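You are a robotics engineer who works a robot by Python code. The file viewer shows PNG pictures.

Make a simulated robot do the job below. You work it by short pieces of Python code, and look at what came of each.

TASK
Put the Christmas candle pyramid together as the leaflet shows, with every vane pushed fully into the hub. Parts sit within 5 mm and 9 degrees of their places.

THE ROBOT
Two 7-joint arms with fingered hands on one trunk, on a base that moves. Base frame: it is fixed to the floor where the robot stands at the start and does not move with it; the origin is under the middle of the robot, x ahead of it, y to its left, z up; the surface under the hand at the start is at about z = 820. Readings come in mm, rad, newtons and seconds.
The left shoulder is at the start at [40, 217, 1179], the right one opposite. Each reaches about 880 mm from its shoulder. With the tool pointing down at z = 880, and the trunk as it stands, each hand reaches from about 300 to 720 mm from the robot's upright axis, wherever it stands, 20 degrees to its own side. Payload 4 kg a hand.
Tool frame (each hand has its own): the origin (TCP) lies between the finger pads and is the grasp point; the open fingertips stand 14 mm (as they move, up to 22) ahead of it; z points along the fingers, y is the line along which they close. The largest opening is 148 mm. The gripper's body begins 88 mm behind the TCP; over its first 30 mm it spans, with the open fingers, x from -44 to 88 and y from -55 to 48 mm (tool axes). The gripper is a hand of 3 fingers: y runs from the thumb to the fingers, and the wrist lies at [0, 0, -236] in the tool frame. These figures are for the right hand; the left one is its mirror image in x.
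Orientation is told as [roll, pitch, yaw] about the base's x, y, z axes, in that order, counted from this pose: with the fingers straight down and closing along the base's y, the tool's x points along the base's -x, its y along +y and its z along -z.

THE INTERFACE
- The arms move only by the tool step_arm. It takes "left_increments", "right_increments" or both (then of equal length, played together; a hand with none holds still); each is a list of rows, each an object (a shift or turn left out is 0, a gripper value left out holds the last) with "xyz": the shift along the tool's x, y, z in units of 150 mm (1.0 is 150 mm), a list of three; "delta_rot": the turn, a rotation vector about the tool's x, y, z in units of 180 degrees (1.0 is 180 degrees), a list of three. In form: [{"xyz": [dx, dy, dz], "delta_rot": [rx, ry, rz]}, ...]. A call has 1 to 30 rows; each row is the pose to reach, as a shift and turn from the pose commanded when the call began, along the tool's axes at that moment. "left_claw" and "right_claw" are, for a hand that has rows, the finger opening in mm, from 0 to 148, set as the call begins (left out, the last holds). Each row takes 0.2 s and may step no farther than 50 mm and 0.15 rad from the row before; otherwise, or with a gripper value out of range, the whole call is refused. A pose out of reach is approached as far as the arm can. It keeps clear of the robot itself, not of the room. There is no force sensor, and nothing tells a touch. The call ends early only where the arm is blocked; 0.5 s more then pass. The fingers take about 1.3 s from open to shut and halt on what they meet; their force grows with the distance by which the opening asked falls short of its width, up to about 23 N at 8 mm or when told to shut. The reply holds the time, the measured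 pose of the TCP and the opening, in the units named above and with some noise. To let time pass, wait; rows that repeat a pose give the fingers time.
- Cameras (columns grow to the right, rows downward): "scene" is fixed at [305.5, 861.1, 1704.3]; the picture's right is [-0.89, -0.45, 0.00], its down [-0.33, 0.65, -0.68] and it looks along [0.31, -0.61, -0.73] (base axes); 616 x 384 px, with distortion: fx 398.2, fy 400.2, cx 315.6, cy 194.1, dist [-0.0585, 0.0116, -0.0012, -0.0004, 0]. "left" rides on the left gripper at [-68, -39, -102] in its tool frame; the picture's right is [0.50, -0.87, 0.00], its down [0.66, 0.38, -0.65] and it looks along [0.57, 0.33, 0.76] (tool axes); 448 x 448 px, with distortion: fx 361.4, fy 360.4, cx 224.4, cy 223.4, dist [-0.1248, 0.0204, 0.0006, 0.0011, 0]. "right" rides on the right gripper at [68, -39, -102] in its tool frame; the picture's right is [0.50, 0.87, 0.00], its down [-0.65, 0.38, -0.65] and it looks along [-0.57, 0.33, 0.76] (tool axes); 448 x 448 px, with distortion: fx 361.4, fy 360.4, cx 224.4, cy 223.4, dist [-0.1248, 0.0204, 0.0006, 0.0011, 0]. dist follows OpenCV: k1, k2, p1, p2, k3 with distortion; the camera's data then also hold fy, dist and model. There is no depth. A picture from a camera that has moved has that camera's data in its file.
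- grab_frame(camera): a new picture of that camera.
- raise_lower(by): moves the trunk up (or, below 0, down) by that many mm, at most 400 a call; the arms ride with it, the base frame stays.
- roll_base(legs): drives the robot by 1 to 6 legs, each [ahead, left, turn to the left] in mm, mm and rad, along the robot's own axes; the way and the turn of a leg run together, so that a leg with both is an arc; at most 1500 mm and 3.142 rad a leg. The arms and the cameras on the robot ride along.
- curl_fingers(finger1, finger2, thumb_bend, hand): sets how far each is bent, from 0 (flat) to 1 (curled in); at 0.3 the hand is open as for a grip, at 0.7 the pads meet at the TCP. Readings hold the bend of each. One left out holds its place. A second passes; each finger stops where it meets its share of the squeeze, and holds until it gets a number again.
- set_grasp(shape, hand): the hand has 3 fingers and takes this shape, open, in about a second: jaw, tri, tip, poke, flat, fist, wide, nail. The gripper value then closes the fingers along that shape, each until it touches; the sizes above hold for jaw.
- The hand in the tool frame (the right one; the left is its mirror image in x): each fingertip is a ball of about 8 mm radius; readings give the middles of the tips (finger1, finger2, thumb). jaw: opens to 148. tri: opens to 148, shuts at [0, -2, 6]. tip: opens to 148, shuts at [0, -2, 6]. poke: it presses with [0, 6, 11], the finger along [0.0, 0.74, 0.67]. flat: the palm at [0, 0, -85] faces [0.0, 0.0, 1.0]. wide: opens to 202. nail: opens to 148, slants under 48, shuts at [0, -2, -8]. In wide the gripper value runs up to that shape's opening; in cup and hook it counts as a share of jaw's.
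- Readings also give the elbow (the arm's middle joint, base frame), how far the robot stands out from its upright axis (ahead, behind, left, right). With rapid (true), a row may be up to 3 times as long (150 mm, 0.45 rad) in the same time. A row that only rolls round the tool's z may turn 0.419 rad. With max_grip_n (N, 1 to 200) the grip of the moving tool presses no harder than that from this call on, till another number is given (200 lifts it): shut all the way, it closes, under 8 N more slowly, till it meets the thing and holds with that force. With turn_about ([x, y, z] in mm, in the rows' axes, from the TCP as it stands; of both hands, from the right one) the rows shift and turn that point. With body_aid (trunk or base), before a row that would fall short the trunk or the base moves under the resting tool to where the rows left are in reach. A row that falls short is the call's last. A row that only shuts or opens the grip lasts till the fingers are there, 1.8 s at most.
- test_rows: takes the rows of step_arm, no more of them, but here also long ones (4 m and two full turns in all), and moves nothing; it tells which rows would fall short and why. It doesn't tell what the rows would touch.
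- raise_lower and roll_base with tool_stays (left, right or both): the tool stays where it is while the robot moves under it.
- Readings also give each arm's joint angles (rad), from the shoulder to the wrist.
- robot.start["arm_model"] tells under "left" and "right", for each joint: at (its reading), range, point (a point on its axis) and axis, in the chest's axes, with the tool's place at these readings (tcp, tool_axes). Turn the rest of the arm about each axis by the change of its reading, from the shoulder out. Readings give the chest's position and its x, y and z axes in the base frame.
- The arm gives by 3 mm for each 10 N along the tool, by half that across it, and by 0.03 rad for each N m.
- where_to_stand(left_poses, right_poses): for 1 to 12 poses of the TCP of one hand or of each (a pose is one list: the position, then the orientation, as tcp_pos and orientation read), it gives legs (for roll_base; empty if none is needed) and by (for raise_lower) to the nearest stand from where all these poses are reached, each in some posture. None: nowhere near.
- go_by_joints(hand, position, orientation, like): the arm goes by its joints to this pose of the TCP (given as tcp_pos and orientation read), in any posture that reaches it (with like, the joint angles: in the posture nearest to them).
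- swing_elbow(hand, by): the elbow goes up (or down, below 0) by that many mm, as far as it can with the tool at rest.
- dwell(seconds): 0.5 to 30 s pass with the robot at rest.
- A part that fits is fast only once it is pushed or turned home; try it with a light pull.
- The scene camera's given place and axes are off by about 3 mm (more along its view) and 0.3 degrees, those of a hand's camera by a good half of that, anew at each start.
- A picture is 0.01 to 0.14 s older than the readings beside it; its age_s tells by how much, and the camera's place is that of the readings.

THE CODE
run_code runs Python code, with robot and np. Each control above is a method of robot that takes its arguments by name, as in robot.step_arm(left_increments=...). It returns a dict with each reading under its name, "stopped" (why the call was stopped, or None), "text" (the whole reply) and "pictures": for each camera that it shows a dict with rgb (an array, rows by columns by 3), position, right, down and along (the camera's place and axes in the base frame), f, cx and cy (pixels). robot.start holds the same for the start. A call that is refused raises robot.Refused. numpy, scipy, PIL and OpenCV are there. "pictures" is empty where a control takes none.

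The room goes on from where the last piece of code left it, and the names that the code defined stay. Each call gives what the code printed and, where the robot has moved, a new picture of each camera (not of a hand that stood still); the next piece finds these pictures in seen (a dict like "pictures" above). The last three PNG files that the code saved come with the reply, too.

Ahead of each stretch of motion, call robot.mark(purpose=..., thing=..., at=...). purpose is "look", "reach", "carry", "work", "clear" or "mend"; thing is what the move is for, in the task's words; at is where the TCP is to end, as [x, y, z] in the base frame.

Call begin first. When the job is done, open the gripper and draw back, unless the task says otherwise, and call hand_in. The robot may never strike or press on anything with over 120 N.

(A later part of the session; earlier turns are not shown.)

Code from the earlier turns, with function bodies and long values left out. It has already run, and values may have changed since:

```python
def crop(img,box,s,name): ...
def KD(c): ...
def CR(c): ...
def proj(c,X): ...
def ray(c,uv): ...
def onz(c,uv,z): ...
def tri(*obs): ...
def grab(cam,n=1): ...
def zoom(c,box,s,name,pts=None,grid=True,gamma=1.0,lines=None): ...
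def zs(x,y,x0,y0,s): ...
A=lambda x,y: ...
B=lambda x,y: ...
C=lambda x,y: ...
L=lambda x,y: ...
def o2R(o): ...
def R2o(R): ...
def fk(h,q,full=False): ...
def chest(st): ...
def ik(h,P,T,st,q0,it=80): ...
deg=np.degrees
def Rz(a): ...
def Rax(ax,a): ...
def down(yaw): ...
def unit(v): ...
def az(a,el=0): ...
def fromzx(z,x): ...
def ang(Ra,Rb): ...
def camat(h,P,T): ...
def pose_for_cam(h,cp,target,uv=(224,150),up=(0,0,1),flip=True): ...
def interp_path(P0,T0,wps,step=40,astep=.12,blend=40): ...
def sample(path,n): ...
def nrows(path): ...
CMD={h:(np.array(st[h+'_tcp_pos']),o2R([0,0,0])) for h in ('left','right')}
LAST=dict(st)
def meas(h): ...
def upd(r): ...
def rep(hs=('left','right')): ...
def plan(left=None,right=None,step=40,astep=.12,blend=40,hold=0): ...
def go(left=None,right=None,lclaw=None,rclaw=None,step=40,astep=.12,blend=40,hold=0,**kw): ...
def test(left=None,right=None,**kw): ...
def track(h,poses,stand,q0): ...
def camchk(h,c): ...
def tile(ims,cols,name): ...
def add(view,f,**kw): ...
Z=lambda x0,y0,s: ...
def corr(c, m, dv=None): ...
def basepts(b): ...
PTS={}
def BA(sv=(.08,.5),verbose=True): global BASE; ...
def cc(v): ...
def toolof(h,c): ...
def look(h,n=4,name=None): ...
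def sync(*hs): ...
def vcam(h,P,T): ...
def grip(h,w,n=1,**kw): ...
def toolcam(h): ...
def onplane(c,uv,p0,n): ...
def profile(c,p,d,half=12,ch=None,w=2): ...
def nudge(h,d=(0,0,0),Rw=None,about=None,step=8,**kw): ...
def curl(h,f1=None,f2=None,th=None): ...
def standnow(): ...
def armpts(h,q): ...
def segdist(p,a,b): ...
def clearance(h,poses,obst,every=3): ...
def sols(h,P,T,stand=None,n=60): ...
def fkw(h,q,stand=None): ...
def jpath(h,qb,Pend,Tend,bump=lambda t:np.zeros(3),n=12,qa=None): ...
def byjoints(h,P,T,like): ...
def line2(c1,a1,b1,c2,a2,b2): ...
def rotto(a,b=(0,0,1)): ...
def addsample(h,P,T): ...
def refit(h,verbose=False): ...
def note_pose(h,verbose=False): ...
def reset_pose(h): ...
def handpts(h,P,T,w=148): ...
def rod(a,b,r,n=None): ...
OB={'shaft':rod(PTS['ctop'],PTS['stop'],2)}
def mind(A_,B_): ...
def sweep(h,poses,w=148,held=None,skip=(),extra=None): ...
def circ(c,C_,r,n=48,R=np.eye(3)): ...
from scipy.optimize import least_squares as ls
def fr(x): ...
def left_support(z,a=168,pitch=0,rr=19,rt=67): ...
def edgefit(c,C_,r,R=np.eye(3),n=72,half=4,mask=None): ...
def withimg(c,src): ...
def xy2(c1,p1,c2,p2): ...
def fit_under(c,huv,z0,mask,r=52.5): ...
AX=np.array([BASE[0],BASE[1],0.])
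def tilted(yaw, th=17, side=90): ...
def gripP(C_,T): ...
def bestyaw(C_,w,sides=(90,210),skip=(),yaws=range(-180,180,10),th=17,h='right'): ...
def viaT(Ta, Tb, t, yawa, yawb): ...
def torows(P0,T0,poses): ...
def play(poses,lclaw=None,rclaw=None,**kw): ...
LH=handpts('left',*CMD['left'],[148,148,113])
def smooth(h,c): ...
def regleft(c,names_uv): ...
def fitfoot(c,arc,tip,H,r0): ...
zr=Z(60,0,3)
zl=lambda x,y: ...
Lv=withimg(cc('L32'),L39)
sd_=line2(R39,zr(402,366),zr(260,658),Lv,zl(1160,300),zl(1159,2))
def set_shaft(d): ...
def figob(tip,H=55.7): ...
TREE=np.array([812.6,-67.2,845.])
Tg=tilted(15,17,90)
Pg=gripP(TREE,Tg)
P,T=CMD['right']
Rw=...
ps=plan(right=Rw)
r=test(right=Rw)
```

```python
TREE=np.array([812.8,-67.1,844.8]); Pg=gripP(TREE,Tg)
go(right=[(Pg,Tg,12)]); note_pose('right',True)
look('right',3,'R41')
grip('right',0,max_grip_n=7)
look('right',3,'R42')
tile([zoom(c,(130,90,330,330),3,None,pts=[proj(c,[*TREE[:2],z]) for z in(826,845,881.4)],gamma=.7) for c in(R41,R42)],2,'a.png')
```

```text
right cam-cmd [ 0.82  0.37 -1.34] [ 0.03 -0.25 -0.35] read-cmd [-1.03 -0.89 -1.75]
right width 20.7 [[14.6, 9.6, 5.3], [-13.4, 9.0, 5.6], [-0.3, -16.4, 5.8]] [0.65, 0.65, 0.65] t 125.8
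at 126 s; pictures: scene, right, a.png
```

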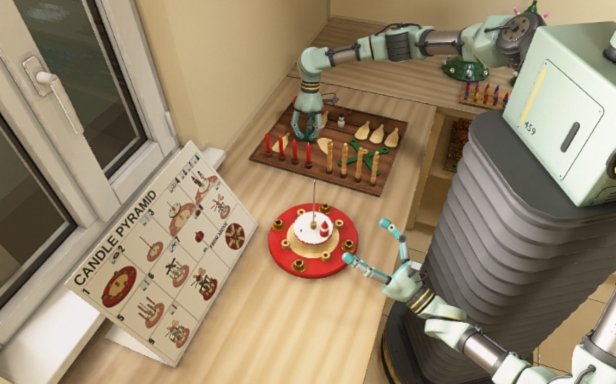

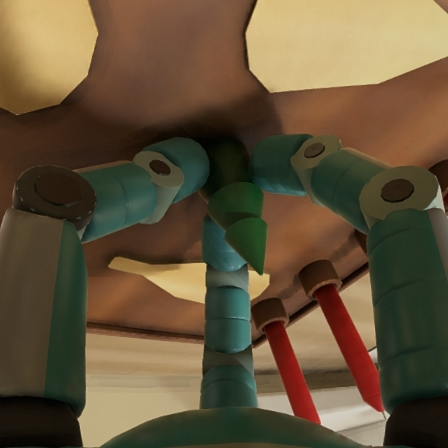

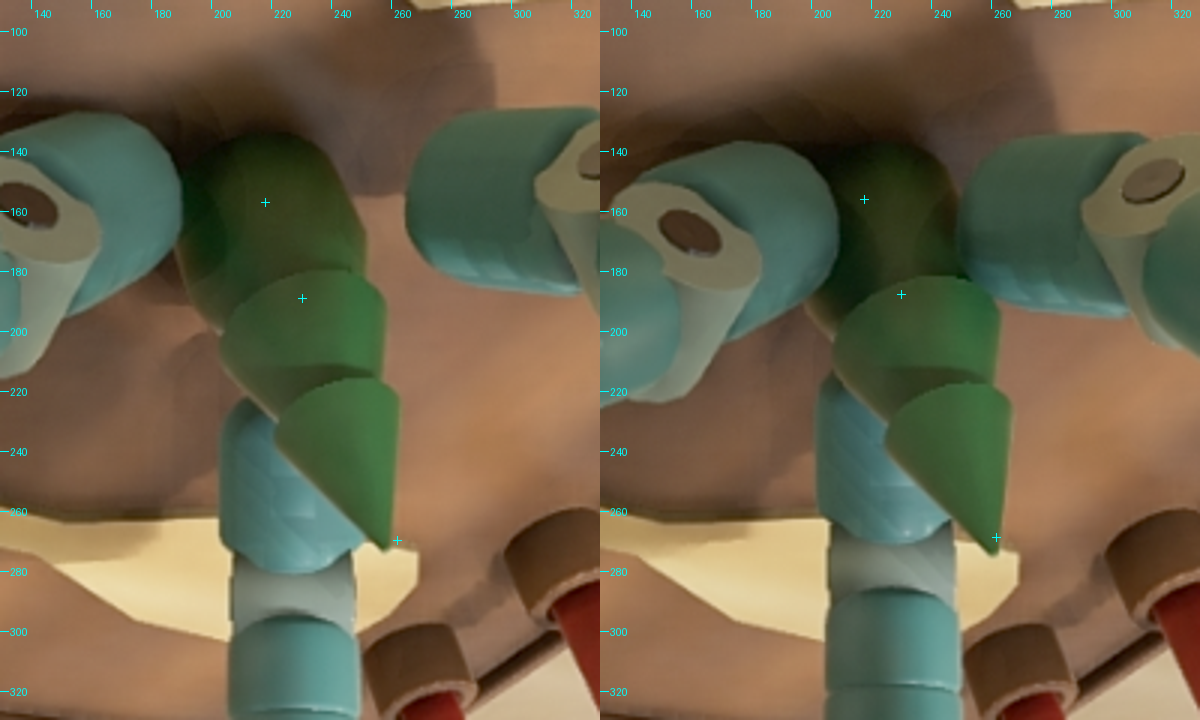

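```python
fb=Tg.T@(np.array([*TREE[:2],826.7])-Pg); fu=Tg.T@np.array([0,0,1.])
heldF=np.c_[[fb+fu*k for k in(9,20,32,45)],[11,11,9,5]]
PEG=PTS['pgC_now']; al=deg(np.arctan2(*(PEG-AX)[1::-1])); print(al)
Tp=tilted(al+90,17,90); Pp=PEG+[0,0,24]-Tp@fb
Rw=[(Pg+[0,0,50],Tg,18),([770,-40,1010],Tg),([660,130,1020],Tp),(Pp+az(al)*16+[0,0,45],Tp,30),(Pp,Tp,12)]
ps=plan(right=Rw,blend=45); sweep('right',ps['right'],20,heldF,extra={'left':LH,'shaft_flop':rod(AX+[0,0,870],AX+az(al)*12+[0,0,1052],2)})
r=test(right=Rw,blend=45)
if 'every row' in r['text']:
    robot.mark(purpose='carry',thing='tree figure',at=(Pp-[0,0,33]).tolist())
    play(ps); rep(['right']); note_pose('right',True); print(LAST['right_fingertips'])
    look('right',6,'R43'); look('left',6,'L43'); Lv=withimg(cc('L32'),L43)
    tile([zoom(R43,(150,80,300,300),4,None,pts=[proj(R43,PEG)],gamma=.7),zoom(Lv,(200,80,300,220),6,None,pts=[proj(Lv,PEG+[0,0,k]) for k in(0,24,80)],gamma=.7)],2,'a.png')
```

```text
-70.77783701686222
closest [('shaft_flop', (np.float64(17.0), 20)), ('shaft', (np.float64(21.2), 20)), ('disc', (np.float64(30.8), 20)), ('santa', (np.float64(32.0), 20)), ('post4', (np.float64(43.1), 9))] of 21
21 rows: every row is in reach
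right fingertips at the last pose, as now bent (base frame): [[599.0, 261.0, 931.0], [628.0, 270.0, 931.0], [622.0, 242.0, 924.0]]
right tcp [616.  257.7 935.7] err [-1.66  1.62  1.53] rot err [ 0.05  0.08 -0.09] w 20.8 q [0.967, 0.717, -1.098, 1.712, 1.751, -1.672, 0.124]
t 131.1 base [101.3, 77.9, 0.662] chest [104.6, 81.7, 1301.2]
right cam-cmd [-1.06  0.91  1.32] [0.03 0.01 0.04] read-cmd [-1.66  1.62  1.53]
[[14.6, 9.6, 5.3], [-13.9, 8.1, 5.0], [-0.3, -16.4, 5.8]]
at 131 s; pictures: scene, right, a.png
```

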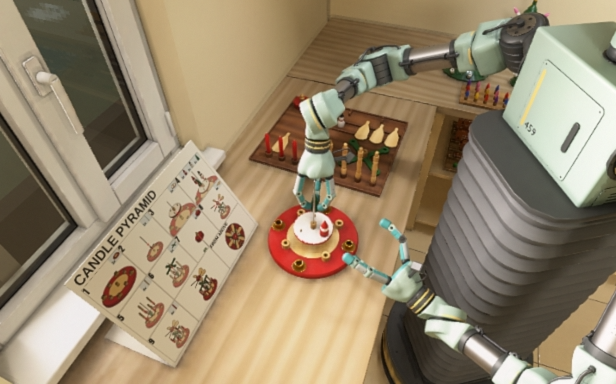

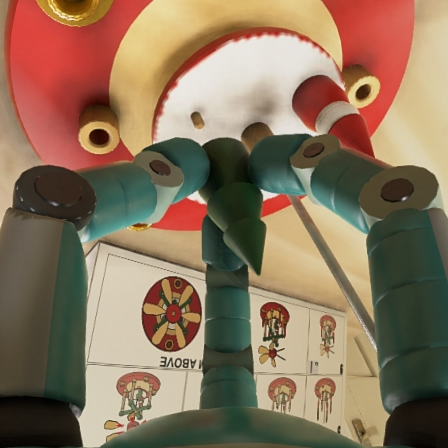

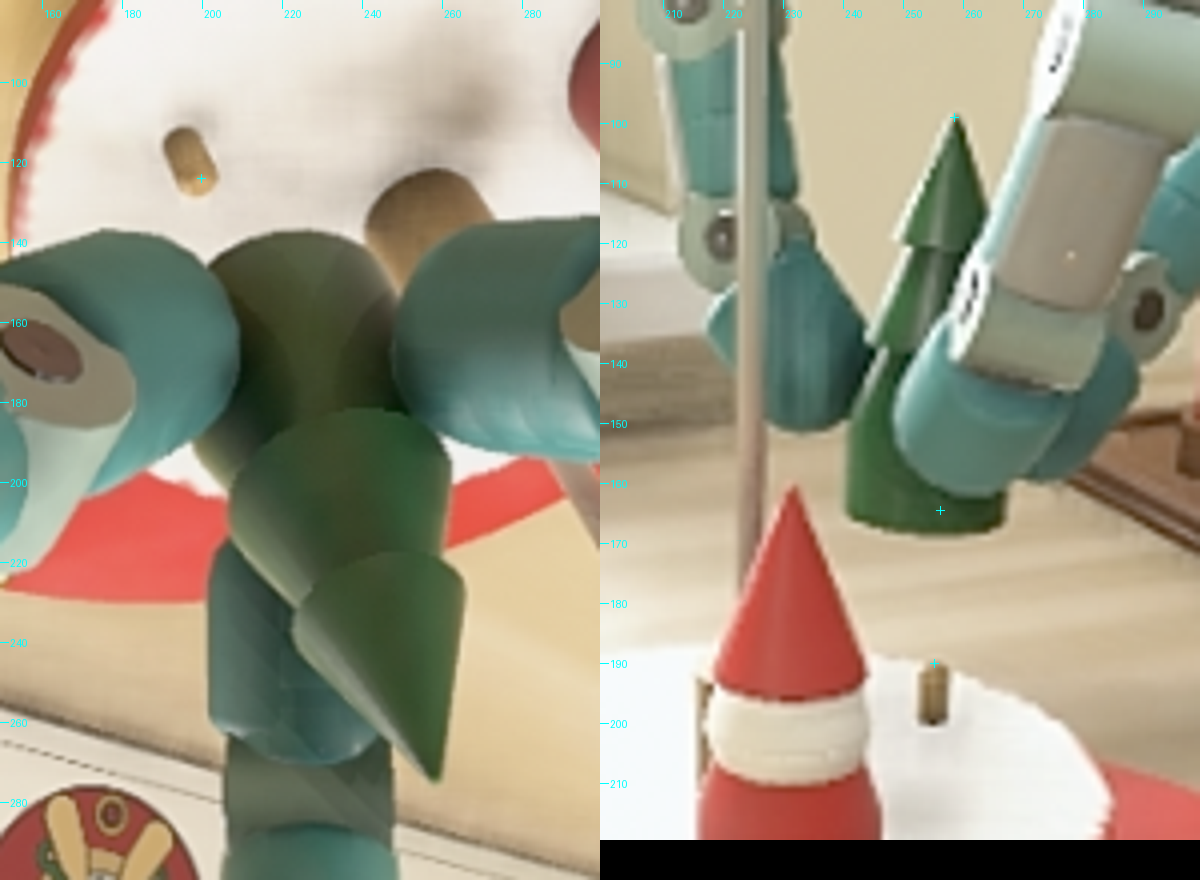

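```python
def fitcircle(obs,C0,r0,n=(0,0,1),rw=.5):
    t=np.linspace(0,2*np.pi,360); Rn=rotto((0,0,1),n)
    def f(x):
        out=[]
        for c,pts in obs:
            uv=circ(c,x[:3],x[3],720,Rn); cen=uv.mean(0)
            for p in pts:
                d=np.linalg.norm(uv-p,axis=1); i=min(np.argmin(d),719); tg=unit(uv[i+1]-uv[i-1 if i else 719]); nn=np.array([tg[1],-tg[0]]); nn*=np.sign(nn@(uv[i]-cen)); out.append((p-uv[i])@nn)
        return np.r_[out,(x[3]-r0)*rw]
    s=ls(f,np.r_[C0,r0],diff_step=None,x_scale=1); return s.x[:3],s.x[3],s.fun.round(1)
zr=Z(150,80,4); zl=lambda x,y:zs(x-600,y,200,80,6)
peg,e=tri((R43,zr(200,181)),(Lv,zl(934,664))); print('peg',peg,e)
tip,e=tri((R43,zr(438,781)),(Lv,zl(956,116))); print('tip',tip,e)
foot,rr,res_=fitcircle([(R43,[np.array(zr(*p)) for p in [(207,266),(240,242),(295,230),(345,241),(378,264)]]),(Lv,[np.array(zl(*p)) for p in [(845,513),(870,526),(925,535),(980,531),(1006,519)]])],peg+[0,0,24],11.5)
print(foot,rr,res_,'foot-peg',foot-peg,'lean',unit(tip-foot)*57)
```

```text
peg [617.44 257.67 886.54] [[-0.0, -0.2], [-0.1, -0.1]]
tip [616.82 258.11 967.8 ] [[-0.9, -3.3], [-0.6, -1.2]]
[616.13 260.84 911.36] 11.44454431168294 [-0.3  0.2 -0.2 -0.6  0.3 -0.  -0.1  0.2  0.5  1.  -0. ] foot-peg [-1.3   3.17 24.82] lean [ 0.69 -2.76 56.93]
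at 131 s; pictures: none, as the robot has not moved
```

```python
def corrected(h,d,Rw_=None,about=None):
    P,T=CMD[h]
    if Rw_ is not None: P=about+Rw_@(P-about); T=Rw_@T
    return P+np.array(d,float),T
Rc=rotto(unit(tip-foot),unit(.5*sd_+[0,0,.5]))
P1,T1=corrected('right',[*(peg-foot)[:2],0],Rc,foot)
go(right=[(P1+[0,0,-10],T1,7),(P1+[0,0,-21.5],T1,5)],blend=2); print(meas('right')[0]-CMD['right'][0])
look('right',6,'R44'); look('left',6,'L44'); Lv=withimg(cc('L32'),L44); print(R44['P']-CMD['right'][0])
footT=R43['T'].T@(foot-R43['P']); f2=R44['P']+R44['T']@footT; print('foot now-peg',f2-peg)
tile([zoom(R44,(160,90,280,210),6,None,pts=[proj(R44,peg),proj(R44,f2)],gamma=.7),zoom(Lv,(225,150,290,215),11,None,pts=[proj(Lv,peg)],lines=[circ(Lv,peg+[0,0,3.3],11.45)],gamma=.7)],2,'a.png')
```

```text
[ 0.   -0.79 -0.87]
[0.13 1.04 0.17]
foot now-peg [1.03 0.1  2.47]
at 133 s; pictures: scene, right, a.png
```

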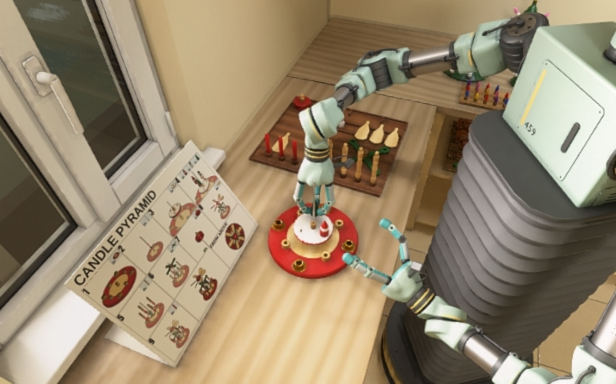

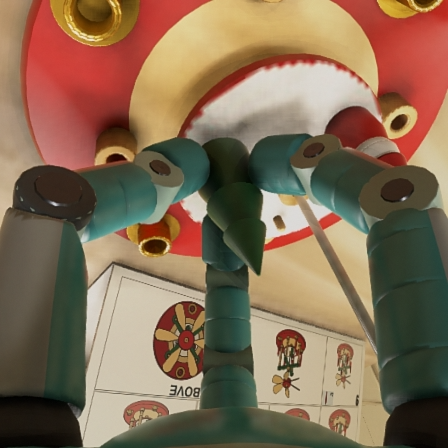

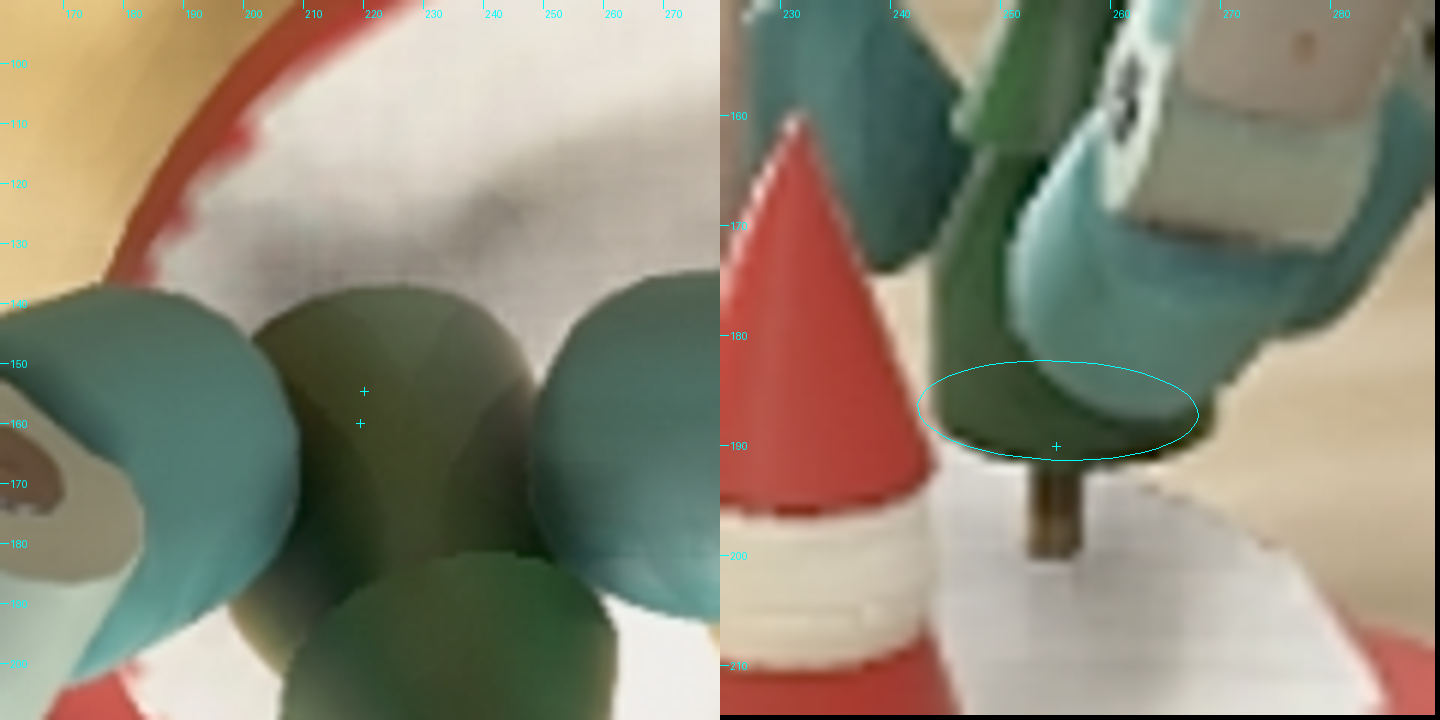

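```python
P,T=CMD['right']
go(right=[(P+[-.2,1.3,-.7],T,2),(P+[-.2,1.3,-12],T,3)],blend=.5); print(meas('right')[0]-CMD['right'][0],LAST['right_fingertips'])
look('right',4,'R45'); look('left',4,'L45')
tile([zoom(R45,(150,80,300,300),3,None,gamma=.7),zoom(L45,(200,130,300,250),6,None,gamma=.7)],2,'a.png')
```

```text
[-1.4  -0.39 -0.67] [[14.6, 9.6, 5.3], [-13.9, 8.1, 5.0], [-0.3, -16.4, 5.8]]
at 134 s; pictures: scene, right, a.png
```

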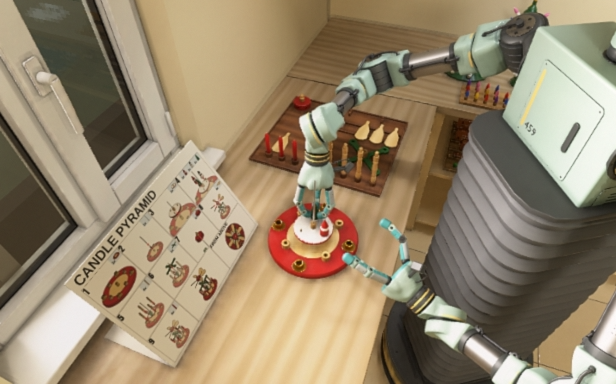

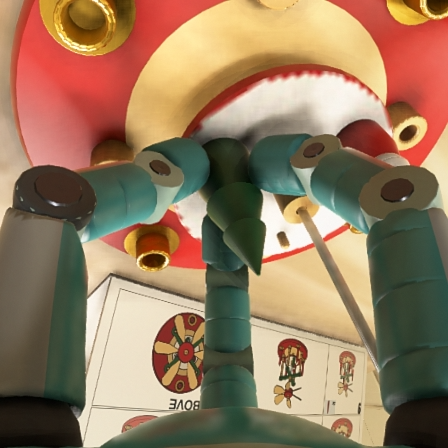

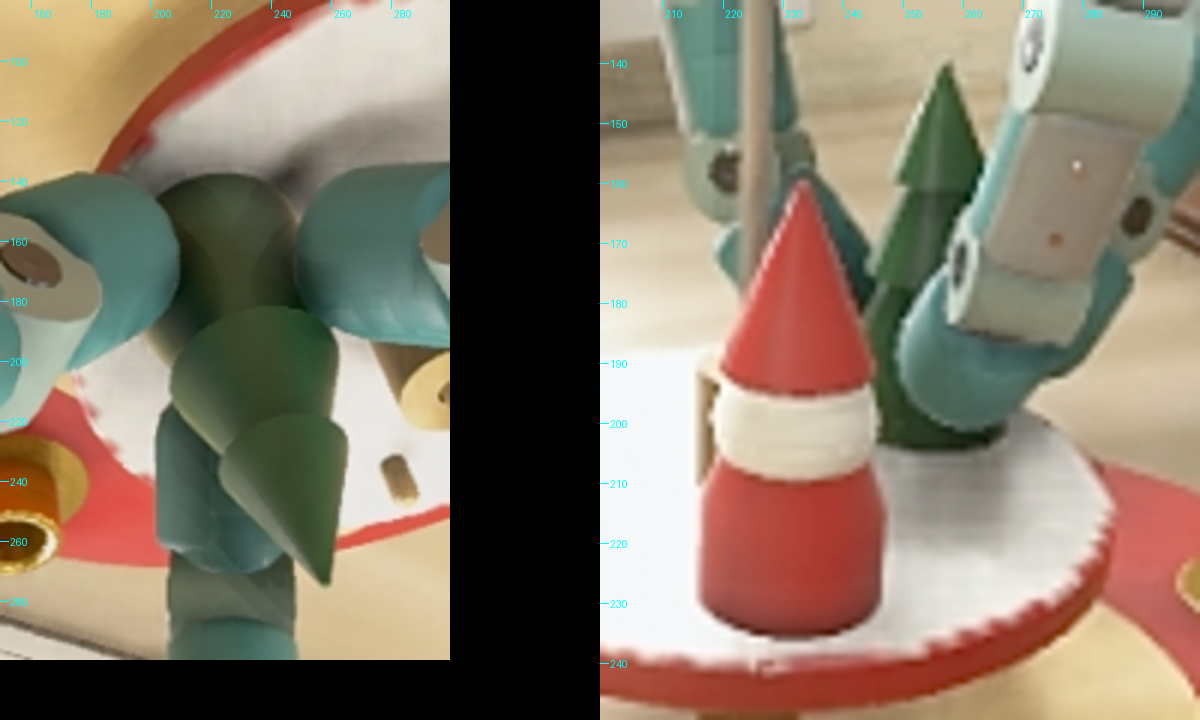

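```python
nudge('right',[0,0,-1.2],step=2)
robot.mark(purpose='clear',thing='tree figure',at=(CMD['right'][0]+[5,-20,85]).tolist())
grip('right',34)
P,T=CMD['right']
go(right=[(P+az(al)*2+[0,0,45],T,15),(P+az(al)*22+[0,0,80],T,25)],blend=12)
look('right',4,'R46'); look('left',4,'L46')
tile([zoom(R46,(130,0,390,220),3,None),zoom(L46,(150,110,300,260),5,None)],2,'a.png')
```

```text
right width 34.7 [[21.3, 13.0, 6.6], [-22.1, 11.5, 6.0], [-0.1, -24.6, 6.0]] [0.61, 0.61, 0.61] t 136.0
at 138 s; pictures: scene, right, a.png
```

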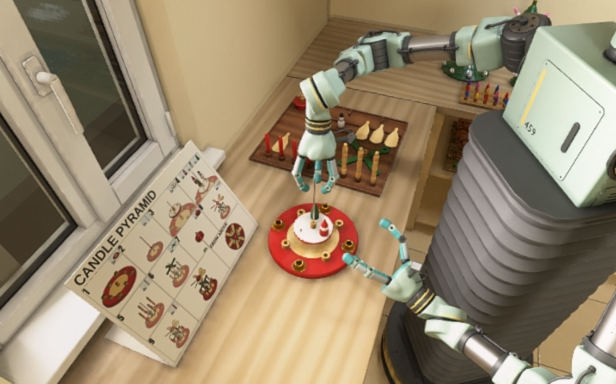

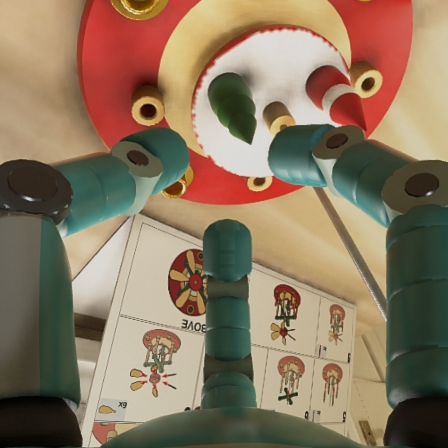

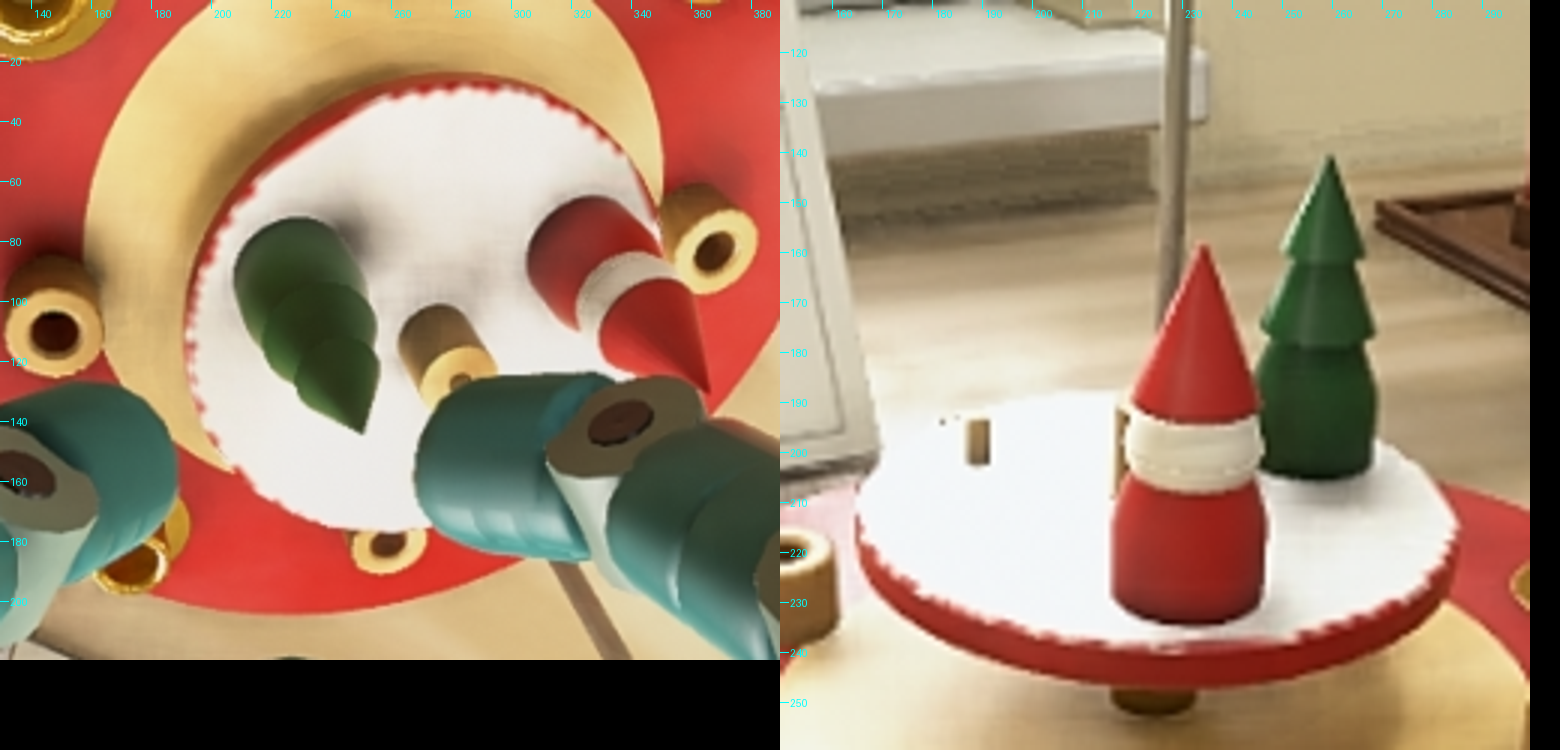

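```python
zr=Z(130,0,3); zl=lambda x,y:zs(x-780,y,150,110,5); Lv=withimg(cc('L32'),L46)
for nm,a,b in [('santa tip',(710,393),(1203,244)),('tree tip',(362,433),(1330,154))]:
    X,e=tri((R46,zr(*a)),(Lv,zl(*b))); print(nm,X,e); PTS[nm+'_now']=X
PTS['pgB_now']=onz(Lv,zl(978,419),887.4); print(PTS['pgB_now'])
sd_=line2(R46,zr(461,383),zr(616,658),Lv,zl(1168,280),zl(1178,2)); print('shaft dir',sd_*100); set_shaft(sd_)
OB['santa']=figob(PTS['santa tip_now']); OB['tree']=figob(PTS['tree tip_now']); del OB['snow']
SNOW=np.array([742.7,-190.4,843.5]); Tg=tilted(95,17,90); Pg=gripP(SNOW,Tg)
P,T=CMD['right']
Rw=[(P+[15,-45,35],viaT(T,Tg,.1,19,95),30),([700,10,1025],viaT(T,Tg,.55,19,95)),(Pg+[0,5,105],Tg),(Pg+[0,0,55],Tg,15)]
ps=plan(right=Rw); sweep('right',ps['right'],35,extra={'left':LH}); r=test(right=Rw)
if 'every row' in r['text']:
    robot.mark(purpose='reach',thing='snowman figure',at=Pg.tolist())
    play(ps); rep(['right']); note_pose('right',True)
    look('right',6,'R47'); zoom(R47,(100,10,330,220),5,'a.png',pts=[proj(R47,[*SNOW[:2],z]) for z in(826,845,873.6)],lines=[circ(R47,[*SNOW[:2],826.5],11)],gamma=.8)
```

```text
santa tip [570.71 294.33 933.02] [[-0.3, -1.5], [-0.8, -0.7]]
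tree tip [617.31 256.07 932.66] [[-0.4, -1.7], [-0.7, -0.6]]
[625.15 316.71 887.4 ]
shaft dir [-0.78 -2.99 99.95]
closest [('shaft', (np.float64(44.1), 0)), ('post4', (np.float64(46.3), 5)), ('tree', (np.float64(53.5), 0)), ('post3', (np.float64(60.0), 5)), ('santa', (np.float64(78.6), 0))] of 17
17 rows: every row is in reach
right fingertips at the last pose, as now bent (base frame): [[732.0, -214.0, 902.0], [729.0, -170.0, 901.0], [766.0, -189.0, 891.0]]
right tcp [ 742.4 -190.6  905.1] err [-1.96 -0.35  1.15] rot err [-0.11 -0.11  0.11] w 34.7 q [0.642, 1.251, -0.806, 1.119, 2.142, -1.97, -2.147]
t 142.5 base [101.3, 77.9, 0.662] chest [103.7, 80.1, 1298.9]
right cam-cmd [-1.5  -0.58  0.75] [-0.22 -0.1   0.04] read-cmd [-1.96 -0.35  1.15]
at 143 s; pictures: scene, right, a.png
```

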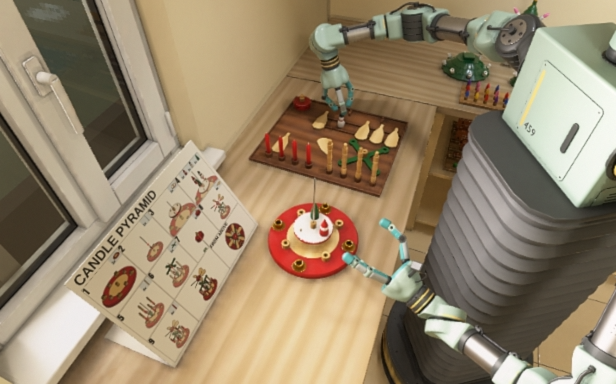

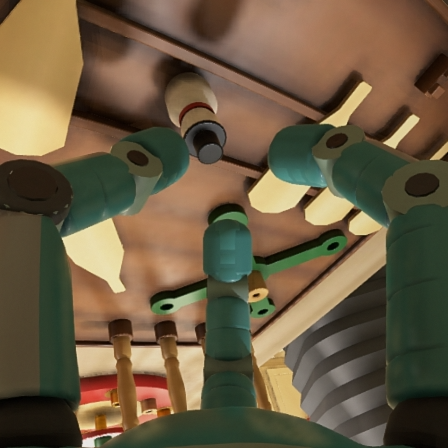

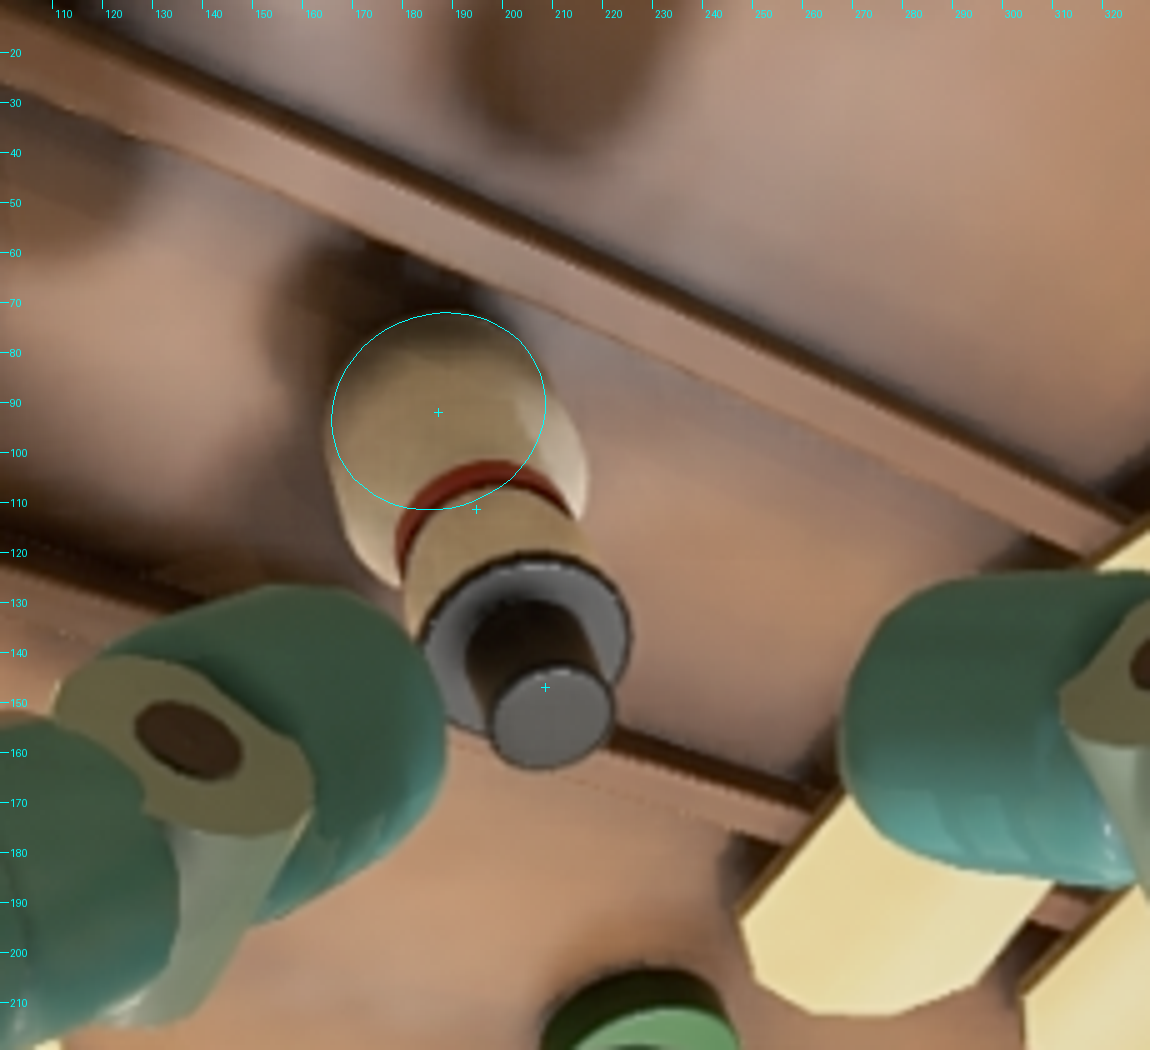

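```python
add('R47',Z(100,10,5),snowhat=(552,717))
SNOW=np.array([742.6,-190.3,844.3]); Pg=gripP(SNOW,Tg)
go(right=[(Pg,Tg,12)]); note_pose('right',True)
look('right',3,'R48')
grip('right',0,max_grip_n=7)
look('right',3,'R49')
tile([zoom(c,(130,90,330,330),3,None,pts=[proj(c,[*SNOW[:2],z]) for z in(826,845,877)],gamma=.7) for c in(R48,R49)],2,'a.png')
```

```text
right cam-cmd [0.55 1.52 1.54] [-0.    0.18  0.06] read-cmd [-0.06  0.35 -0.05]
right width 20.6 [[16.1, 9.3, 5.0], [-15.1, 7.8, 4.7], [0.6, -15.7, 5.4]] [0.65, 0.65, 0.65] t 145.6
at 146 s; pictures: scene, right, a.png
```

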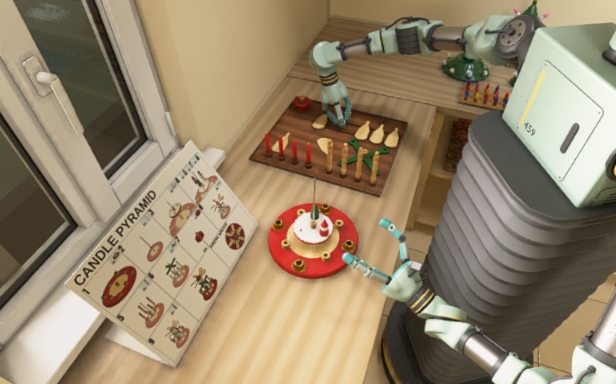

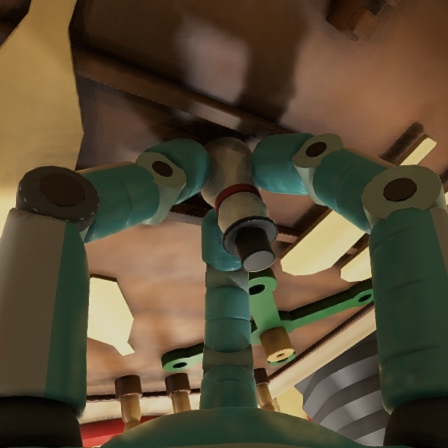

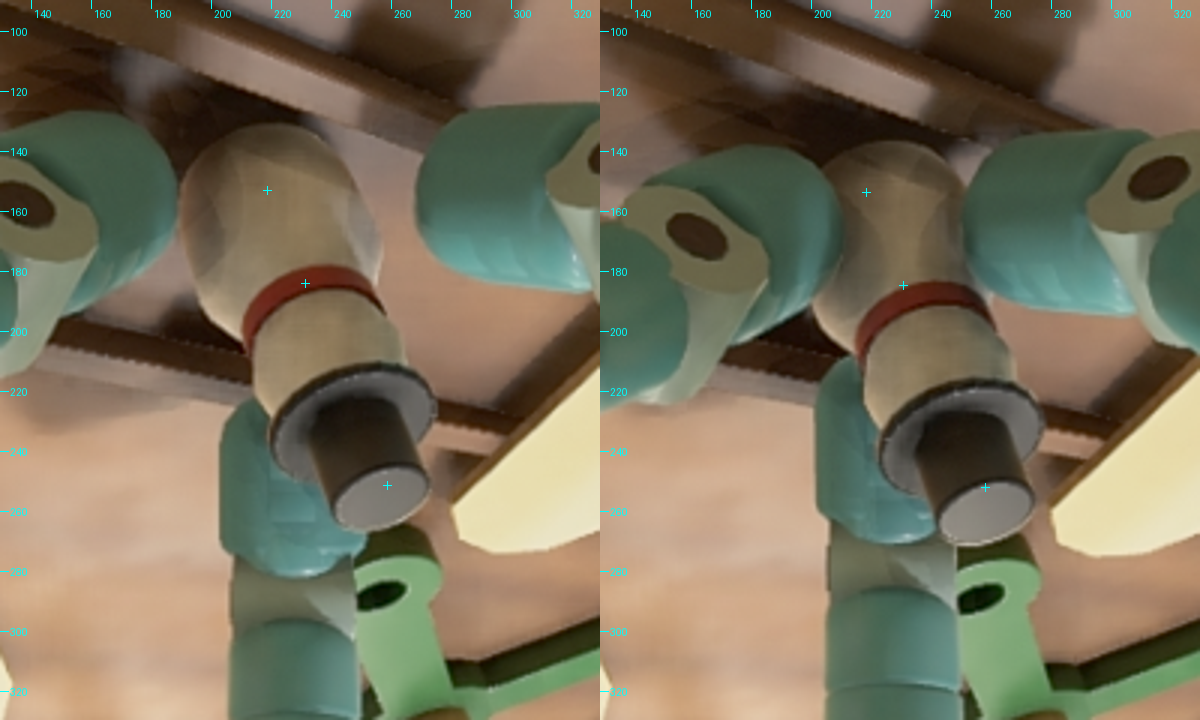

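```python
fb=Tg.T@(np.array([*SNOW[:2],826.3])-Pg); fu=Tg.T@np.array([0,0,1.])
heldF=np.c_[[fb+fu*k for k in(9,20,32,45)],[12,11,9,6]]
PEG=PTS['pgB_now']; al=deg(np.arctan2(*(PEG-AX)[1::-1])); print(al)
Tp=tilted(al+90,17,90); Pp=PEG+[0,0,24]-Tp@fb
Rw=[(Pg+[0,0,50],Tg,18),([735,-110,1015],viaT(Tg,Tp,.2,95,al+90)),([712,200,1020],viaT(Tg,Tp,.8,95,al+90)),([672,335,1000],Tp),(Pp+az(al)*12+[0,0,35],Tp,25),(Pp,Tp,12)]
ps=plan(right=Rw,blend=45); sweep('right',ps['right'],20,heldF,extra={'left':LH,'shaft_flop':rod(AX+[0,0,870],AX+az(al)*12+[0,0,1052],2)})
r=test(right=Rw+[(Pp-[0,0,36],Tp)],blend=45); clearance('right',ps['right'],[PTS['stop'],AX+[0,0,1000]],6)
if 'every row' in r['text']:
    robot.mark(purpose='carry',thing='snowman figure',at=(Pp-[0,0,33]).tolist())
    play(ps); rep(['right']); note_pose('right',True); print(LAST['right_fingertips'])
    look('right',6,'R50'); look('left',6,'L50'); Lv=withimg(cc('L32'),L50)
    tile([zoom(R50,(150,80,300,300),4,None,pts=[proj(R50,PEG)],gamma=.8),zoom(Lv,(140,85,240,225),6,None,pts=[proj(Lv,PEG+[0,0,k]) for k in(0,24,75)])],2,'a.png')
```

```text
52.500338742832135
closest [('shaft_flop', (np.float64(14.6), 23)), ('shaft', (np.float64(19.3), 23)), ('santa', (np.float64(30.1), 23)), ('disc', (np.float64(31.4), 23)), ('tree', (np.float64(32.2), 23))] of 24
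25 rows: every row is in reach
right fingertips at the last pose, as now bent (base frame): [[632.0, 300.0, 896.0], [608.0, 320.0, 895.0], [634.0, 329.0, 888.0]]
0 q [ 0.62  1.13 -0.8   0.95  2.03 -1.89 -2.27] err 0.2 elbow [ 556. -250. 1170.] wrist [ 813. -184. 1081.] clr 509
6 q [ 0.96  1.22 -0.92  1.35  2.39 -2.37 -1.75] err 0.0 elbow [ 575. -251. 1229.] wrist [ 802.  -88. 1231.] clr 424
12 q [ 1.24  0.7  -1.11  1.21  2.44 -2.59 -1.59] err 0.1 elbow [ 621.  -62. 1216.] wrist [ 773.  171. 1244.] clr 209
18 q [ 1.28  0.05 -0.93  0.56  1.91 -2.49 -2.01] err 0.0 elbow [ 541.  156. 1215.] wrist [ 698.  387. 1213.] clr 101
23 q [ 1.12  0.12 -0.94  0.82  1.93 -2.5  -1.87] err 0.0 elbow [ 544.  123. 1160.] wrist [ 668.  373. 1160.] clr 62
right tcp [626.4 318.3 933.2] err [ 0.23  0.27 -1.65] rot err [-0.06 -0.24 -0.01] w 20.7 q [1.185, 0.188, -1.159, 0.89, 2.049, -2.347, -1.885]
t 151.7 base [101.3, 77.9, 0.662] chest [103.3, 83.5, 1300.4]
right cam-cmd [-0.4   0.77 -2.02] [ 0.01  0.05 -0.07] read-cmd [ 0.23  0.27 -1.65]
[[15.2, 9.6, 5.7], [-14.8, 8.8, 4.5], [0.0, -15.1, 4.6]]
at 152 s; pictures: scene, right, a.png
```

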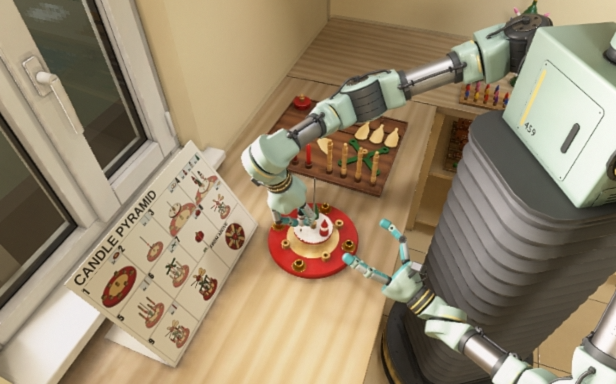

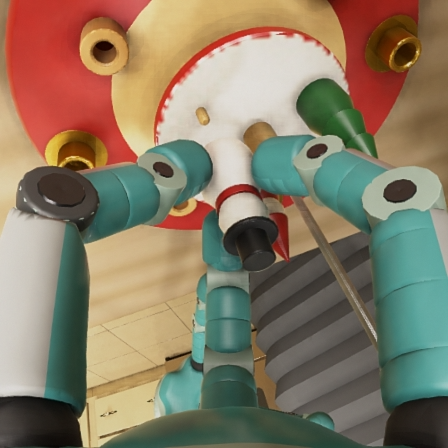

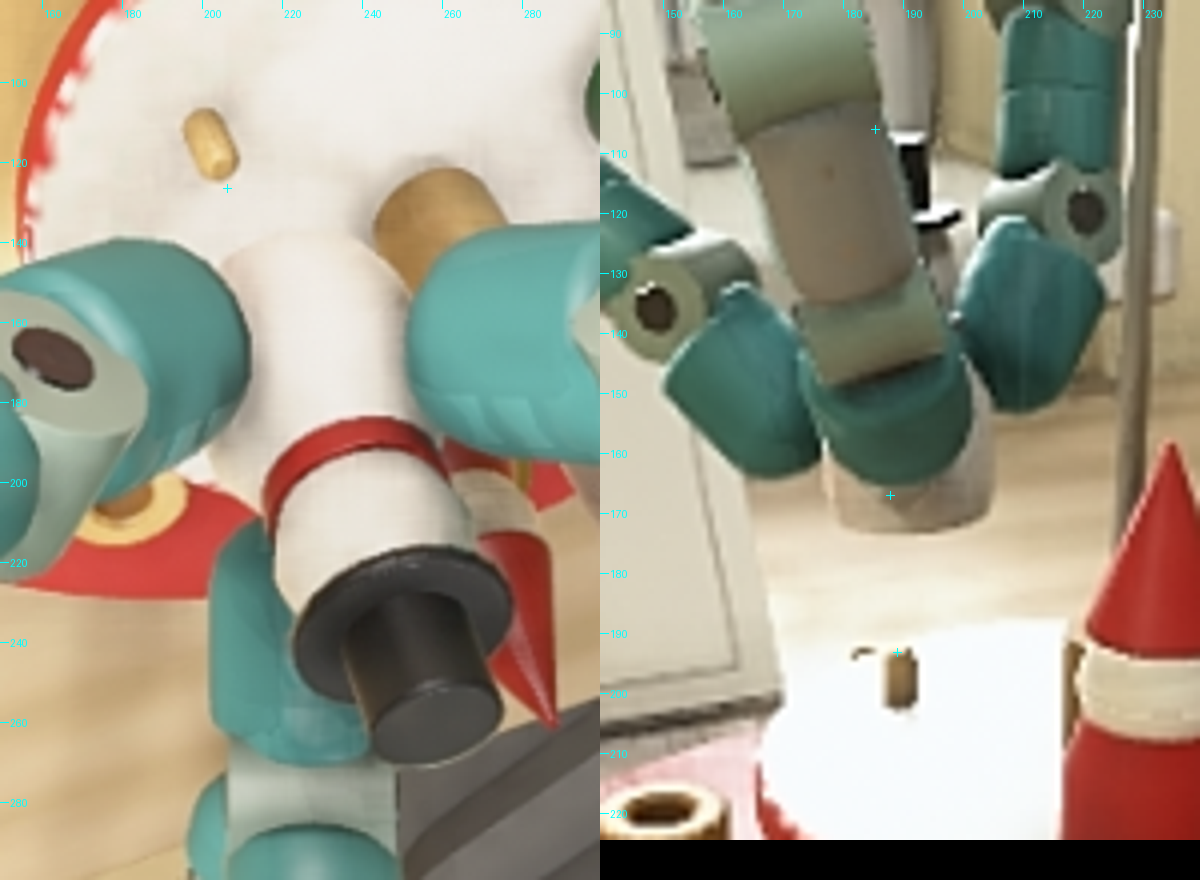

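```python
zr=Z(150,80,4); zl=lambda x,y:zs(x-600,y,140,85,6); z9=lambda x,y:zs(x-600,y,130,90,3)
peg,e=tri((R50,zr(219,165)),(Lv,zl(900,652))); print('peg',peg,e)
foot,rr,res_=fitcircle([(R50,[np.array(z9(*p)) for p in [(820,166),(850,147),(888,141),(925,148),(950,167)]]),(Lv,[np.array(zl(*p)) for p in [(835,519),(860,530),(905,534),(955,528),(985,514)]])],peg+[0,0,24],11)
hat=onz(R50,zr(436,724),foot[2]+51.3)
print(foot,rr,res_,'foot-peg',foot-peg,'lean',unit(hat-foot)*57,'hat in left',proj(Lv,hat),zl(895,137))
Rc=rotto(unit(hat-foot),unit(.4*sd_+[0,0,.6]))
P1,T1=corrected('right',[*(peg-foot)[:2],0],Rc,foot); gap=foot[2]-peg[2]
go(right=[(P1+[0,0,-10],T1,7),(P1+[0,0,-gap+3],T1,5)],blend=2); print(meas('right')[0]-CMD['right'][0])
look('right',6,'R51'); look('left',6,'L51'); Lv=withimg(cc('L32'),L51); print(R51['P']-CMD['right'][0])
footT=R50['T'].T@(foot-R50['P']); f2=R51['P']+R51['T']@footT; print('foot now-peg',f2-peg)
tile([zoom(R51,(160,90,280,210),6,None,pts=[proj(R51,peg),proj(R51,f2)]),zoom(Lv,(158,150,223,215),11,None,pts=[proj(Lv,peg)],lines=[circ(Lv,peg+[0,0,3],rr)])],2,'a.png')
```

```text
peg [627.65 316.43 886.38] [[1.3, -0.1], [-0.6, 0.2]]
[623.64 315.73 910.07] 11.665135610183508 [ 0.3  0.5 -0.3 -0.4 -0.1 -1.1 -0.3  0.1  0.4  0.9  0.3] foot-peg [-4.01 -0.7  23.69] lean [ 1.19  1.38 56.97] hat in left [185.3  107.54] (188.66666666666666, 107.33333333333333)
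[-0.38 -0.1  -1.04]
[-0.03 -1.05 -0.78]
foot now-peg [ 0.4  -1.89  3.97]
at 153 s; pictures: scene, right, a.png
```

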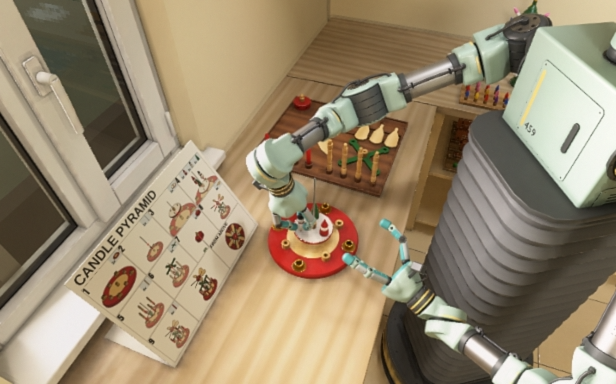

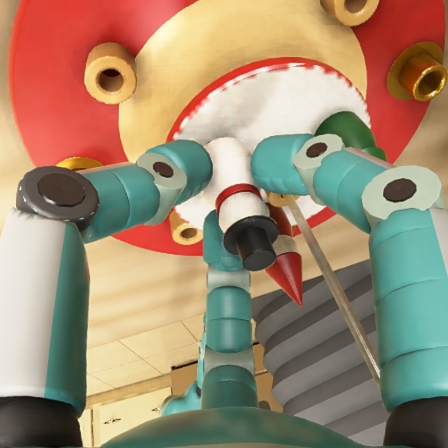

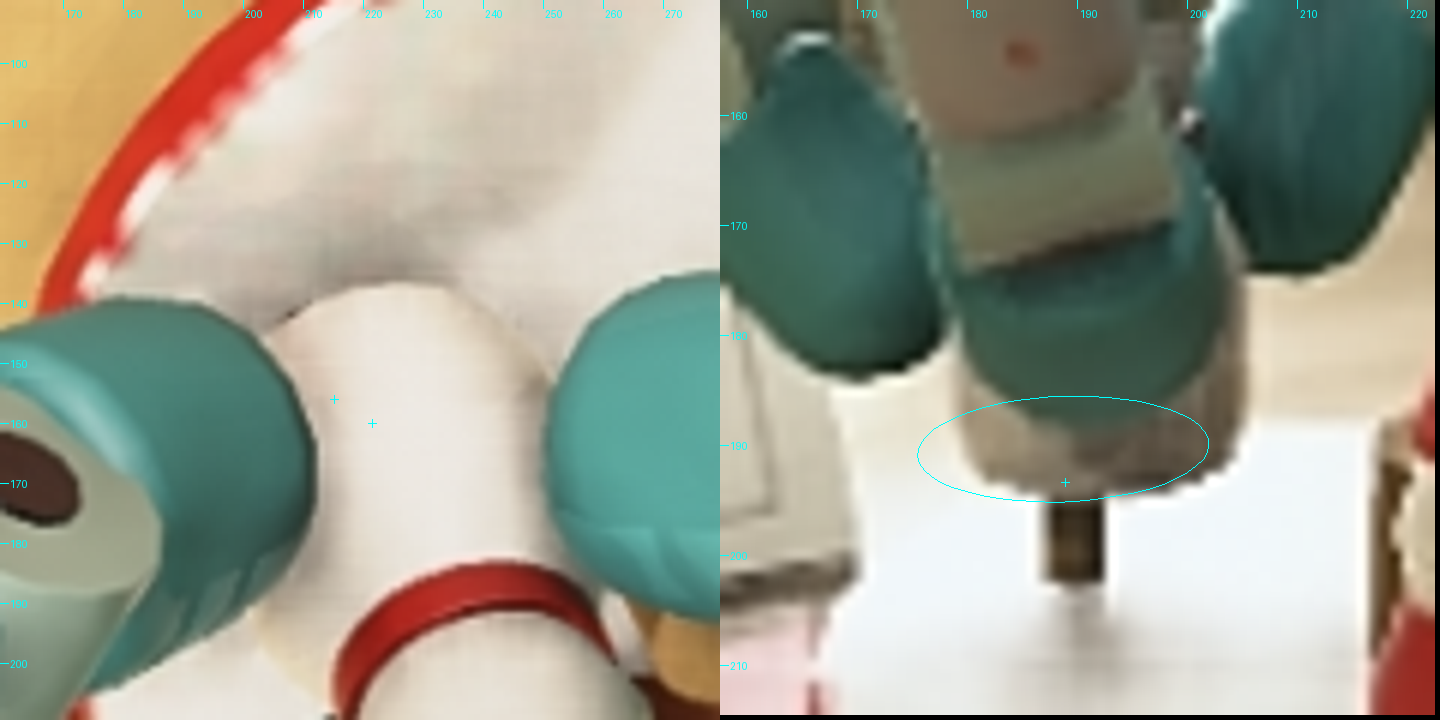

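```python
def hole(c,X,r,half=3,R=np.eye(3)):
    """image centre of a round feature of radius r near X (edge fit, 2D shift)"""
    X=np.array(X,float); sh=np.zeros(2); uv0=circ(c,X,r,40,R)[:-1]
    for hf in (half,2):
        A_=[];b_=[]
        for i,p in enumerate(uv0+sh):
            if not(5<p[0]<443 and 5<p[1]<443): continue
            t=uv0[(i+1)%40]-uv0[i-1]; nn=unit([t[1],-t[0]]); tt,o=profile(c,p,nn,hf+1,w=1)
            g=np.convolve(np.linalg.norm(np.gradient(o,axis=0),axis=1),np.ones(5)/5,'same'); k=np.argmax(g[3:-3])+3
            if g[k]>2.5: A_.append([*nn,nn@(uv0[i]-uv0.mean(0))/np.linalg.norm(uv0[i]-uv0.mean(0))]); b_.append(tt[k])
        A_=np.array(A_);b_=np.array(b_)
        x=ls(lambda x:np.r_[A_@x-b_,x[2]*1.0],np.zeros(3),loss='soft_l1',f_scale=.4).x; sh+=x[:2]
    return proj(c,X)+sh
tile([zoom(c,(75,15,145,105),6,None,pts=[proj(c,PTS['ps_c'])]) for c in(R50,R51)]+[zoom(c,(360,20,448,110),6,None,pts=[proj(c,PTS['cs_a'])]) for c in(R50,R51)],4,'a.png')
for c in (R50,R51): print(hole(c,PTS['ps_c'],5.6,5)-proj(c,PTS['ps_c']),hole(c,PTS['cs_a'],7.5,5)-proj(c,PTS['cs_a']))
zr2=Z(160,90,6); zl2=lambda x,y:zs(x-720,y,158,150,11)
f3,rr,res_=fitcircle([(R51,[np.array(zr2(*p)) for p in [(265,333),(320,296),(395,283),(460,292),(520,335)]]),(Lv,[np.array(zl2(*p)) for p in [(968,465),(1010,487),(1150,494),(1205,483),(1236,462)]])],peg+[0,0,3],10.7,rw=5); print(f3-peg,rr,res_)
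```

```text
[ 0.46 -2.14] [-1.99 -1.86]
[ 1.26 -2.5 ] [ 0.69 -2.3 ]
[-0.11 -2.76  2.31] 10.73824805819964 [ 0.6  0.4 -0.5 -0.4  0.3 -0.2 -0.5 -0.2  0.3  0.7  0.2]
at 153 s; pictures: none, as the robot has not moved
```

```python
P,T=CMD['right']
go(right=[(P+[.2,2.0,-.5],T,2),(P+[.2,2.0,-12],T,3)],blend=.5); print(meas('right')[0]-CMD['right'][0],LAST['right_fingertips'])
look('right',4,'R52'); look('left',4,'L52')
tile([zoom(R52,(150,80,300,300),3,None),zoom(L52,(150,130,290,250),6,None)],2,'a.png')
```

```text
[-0.88  0.8  -0.24] [[14.6, 9.0, 5.2], [-14.8, 8.8, 4.5], [0.0, -15.1, 4.6]]
at 155 s; pictures: scene, right, a.png
```

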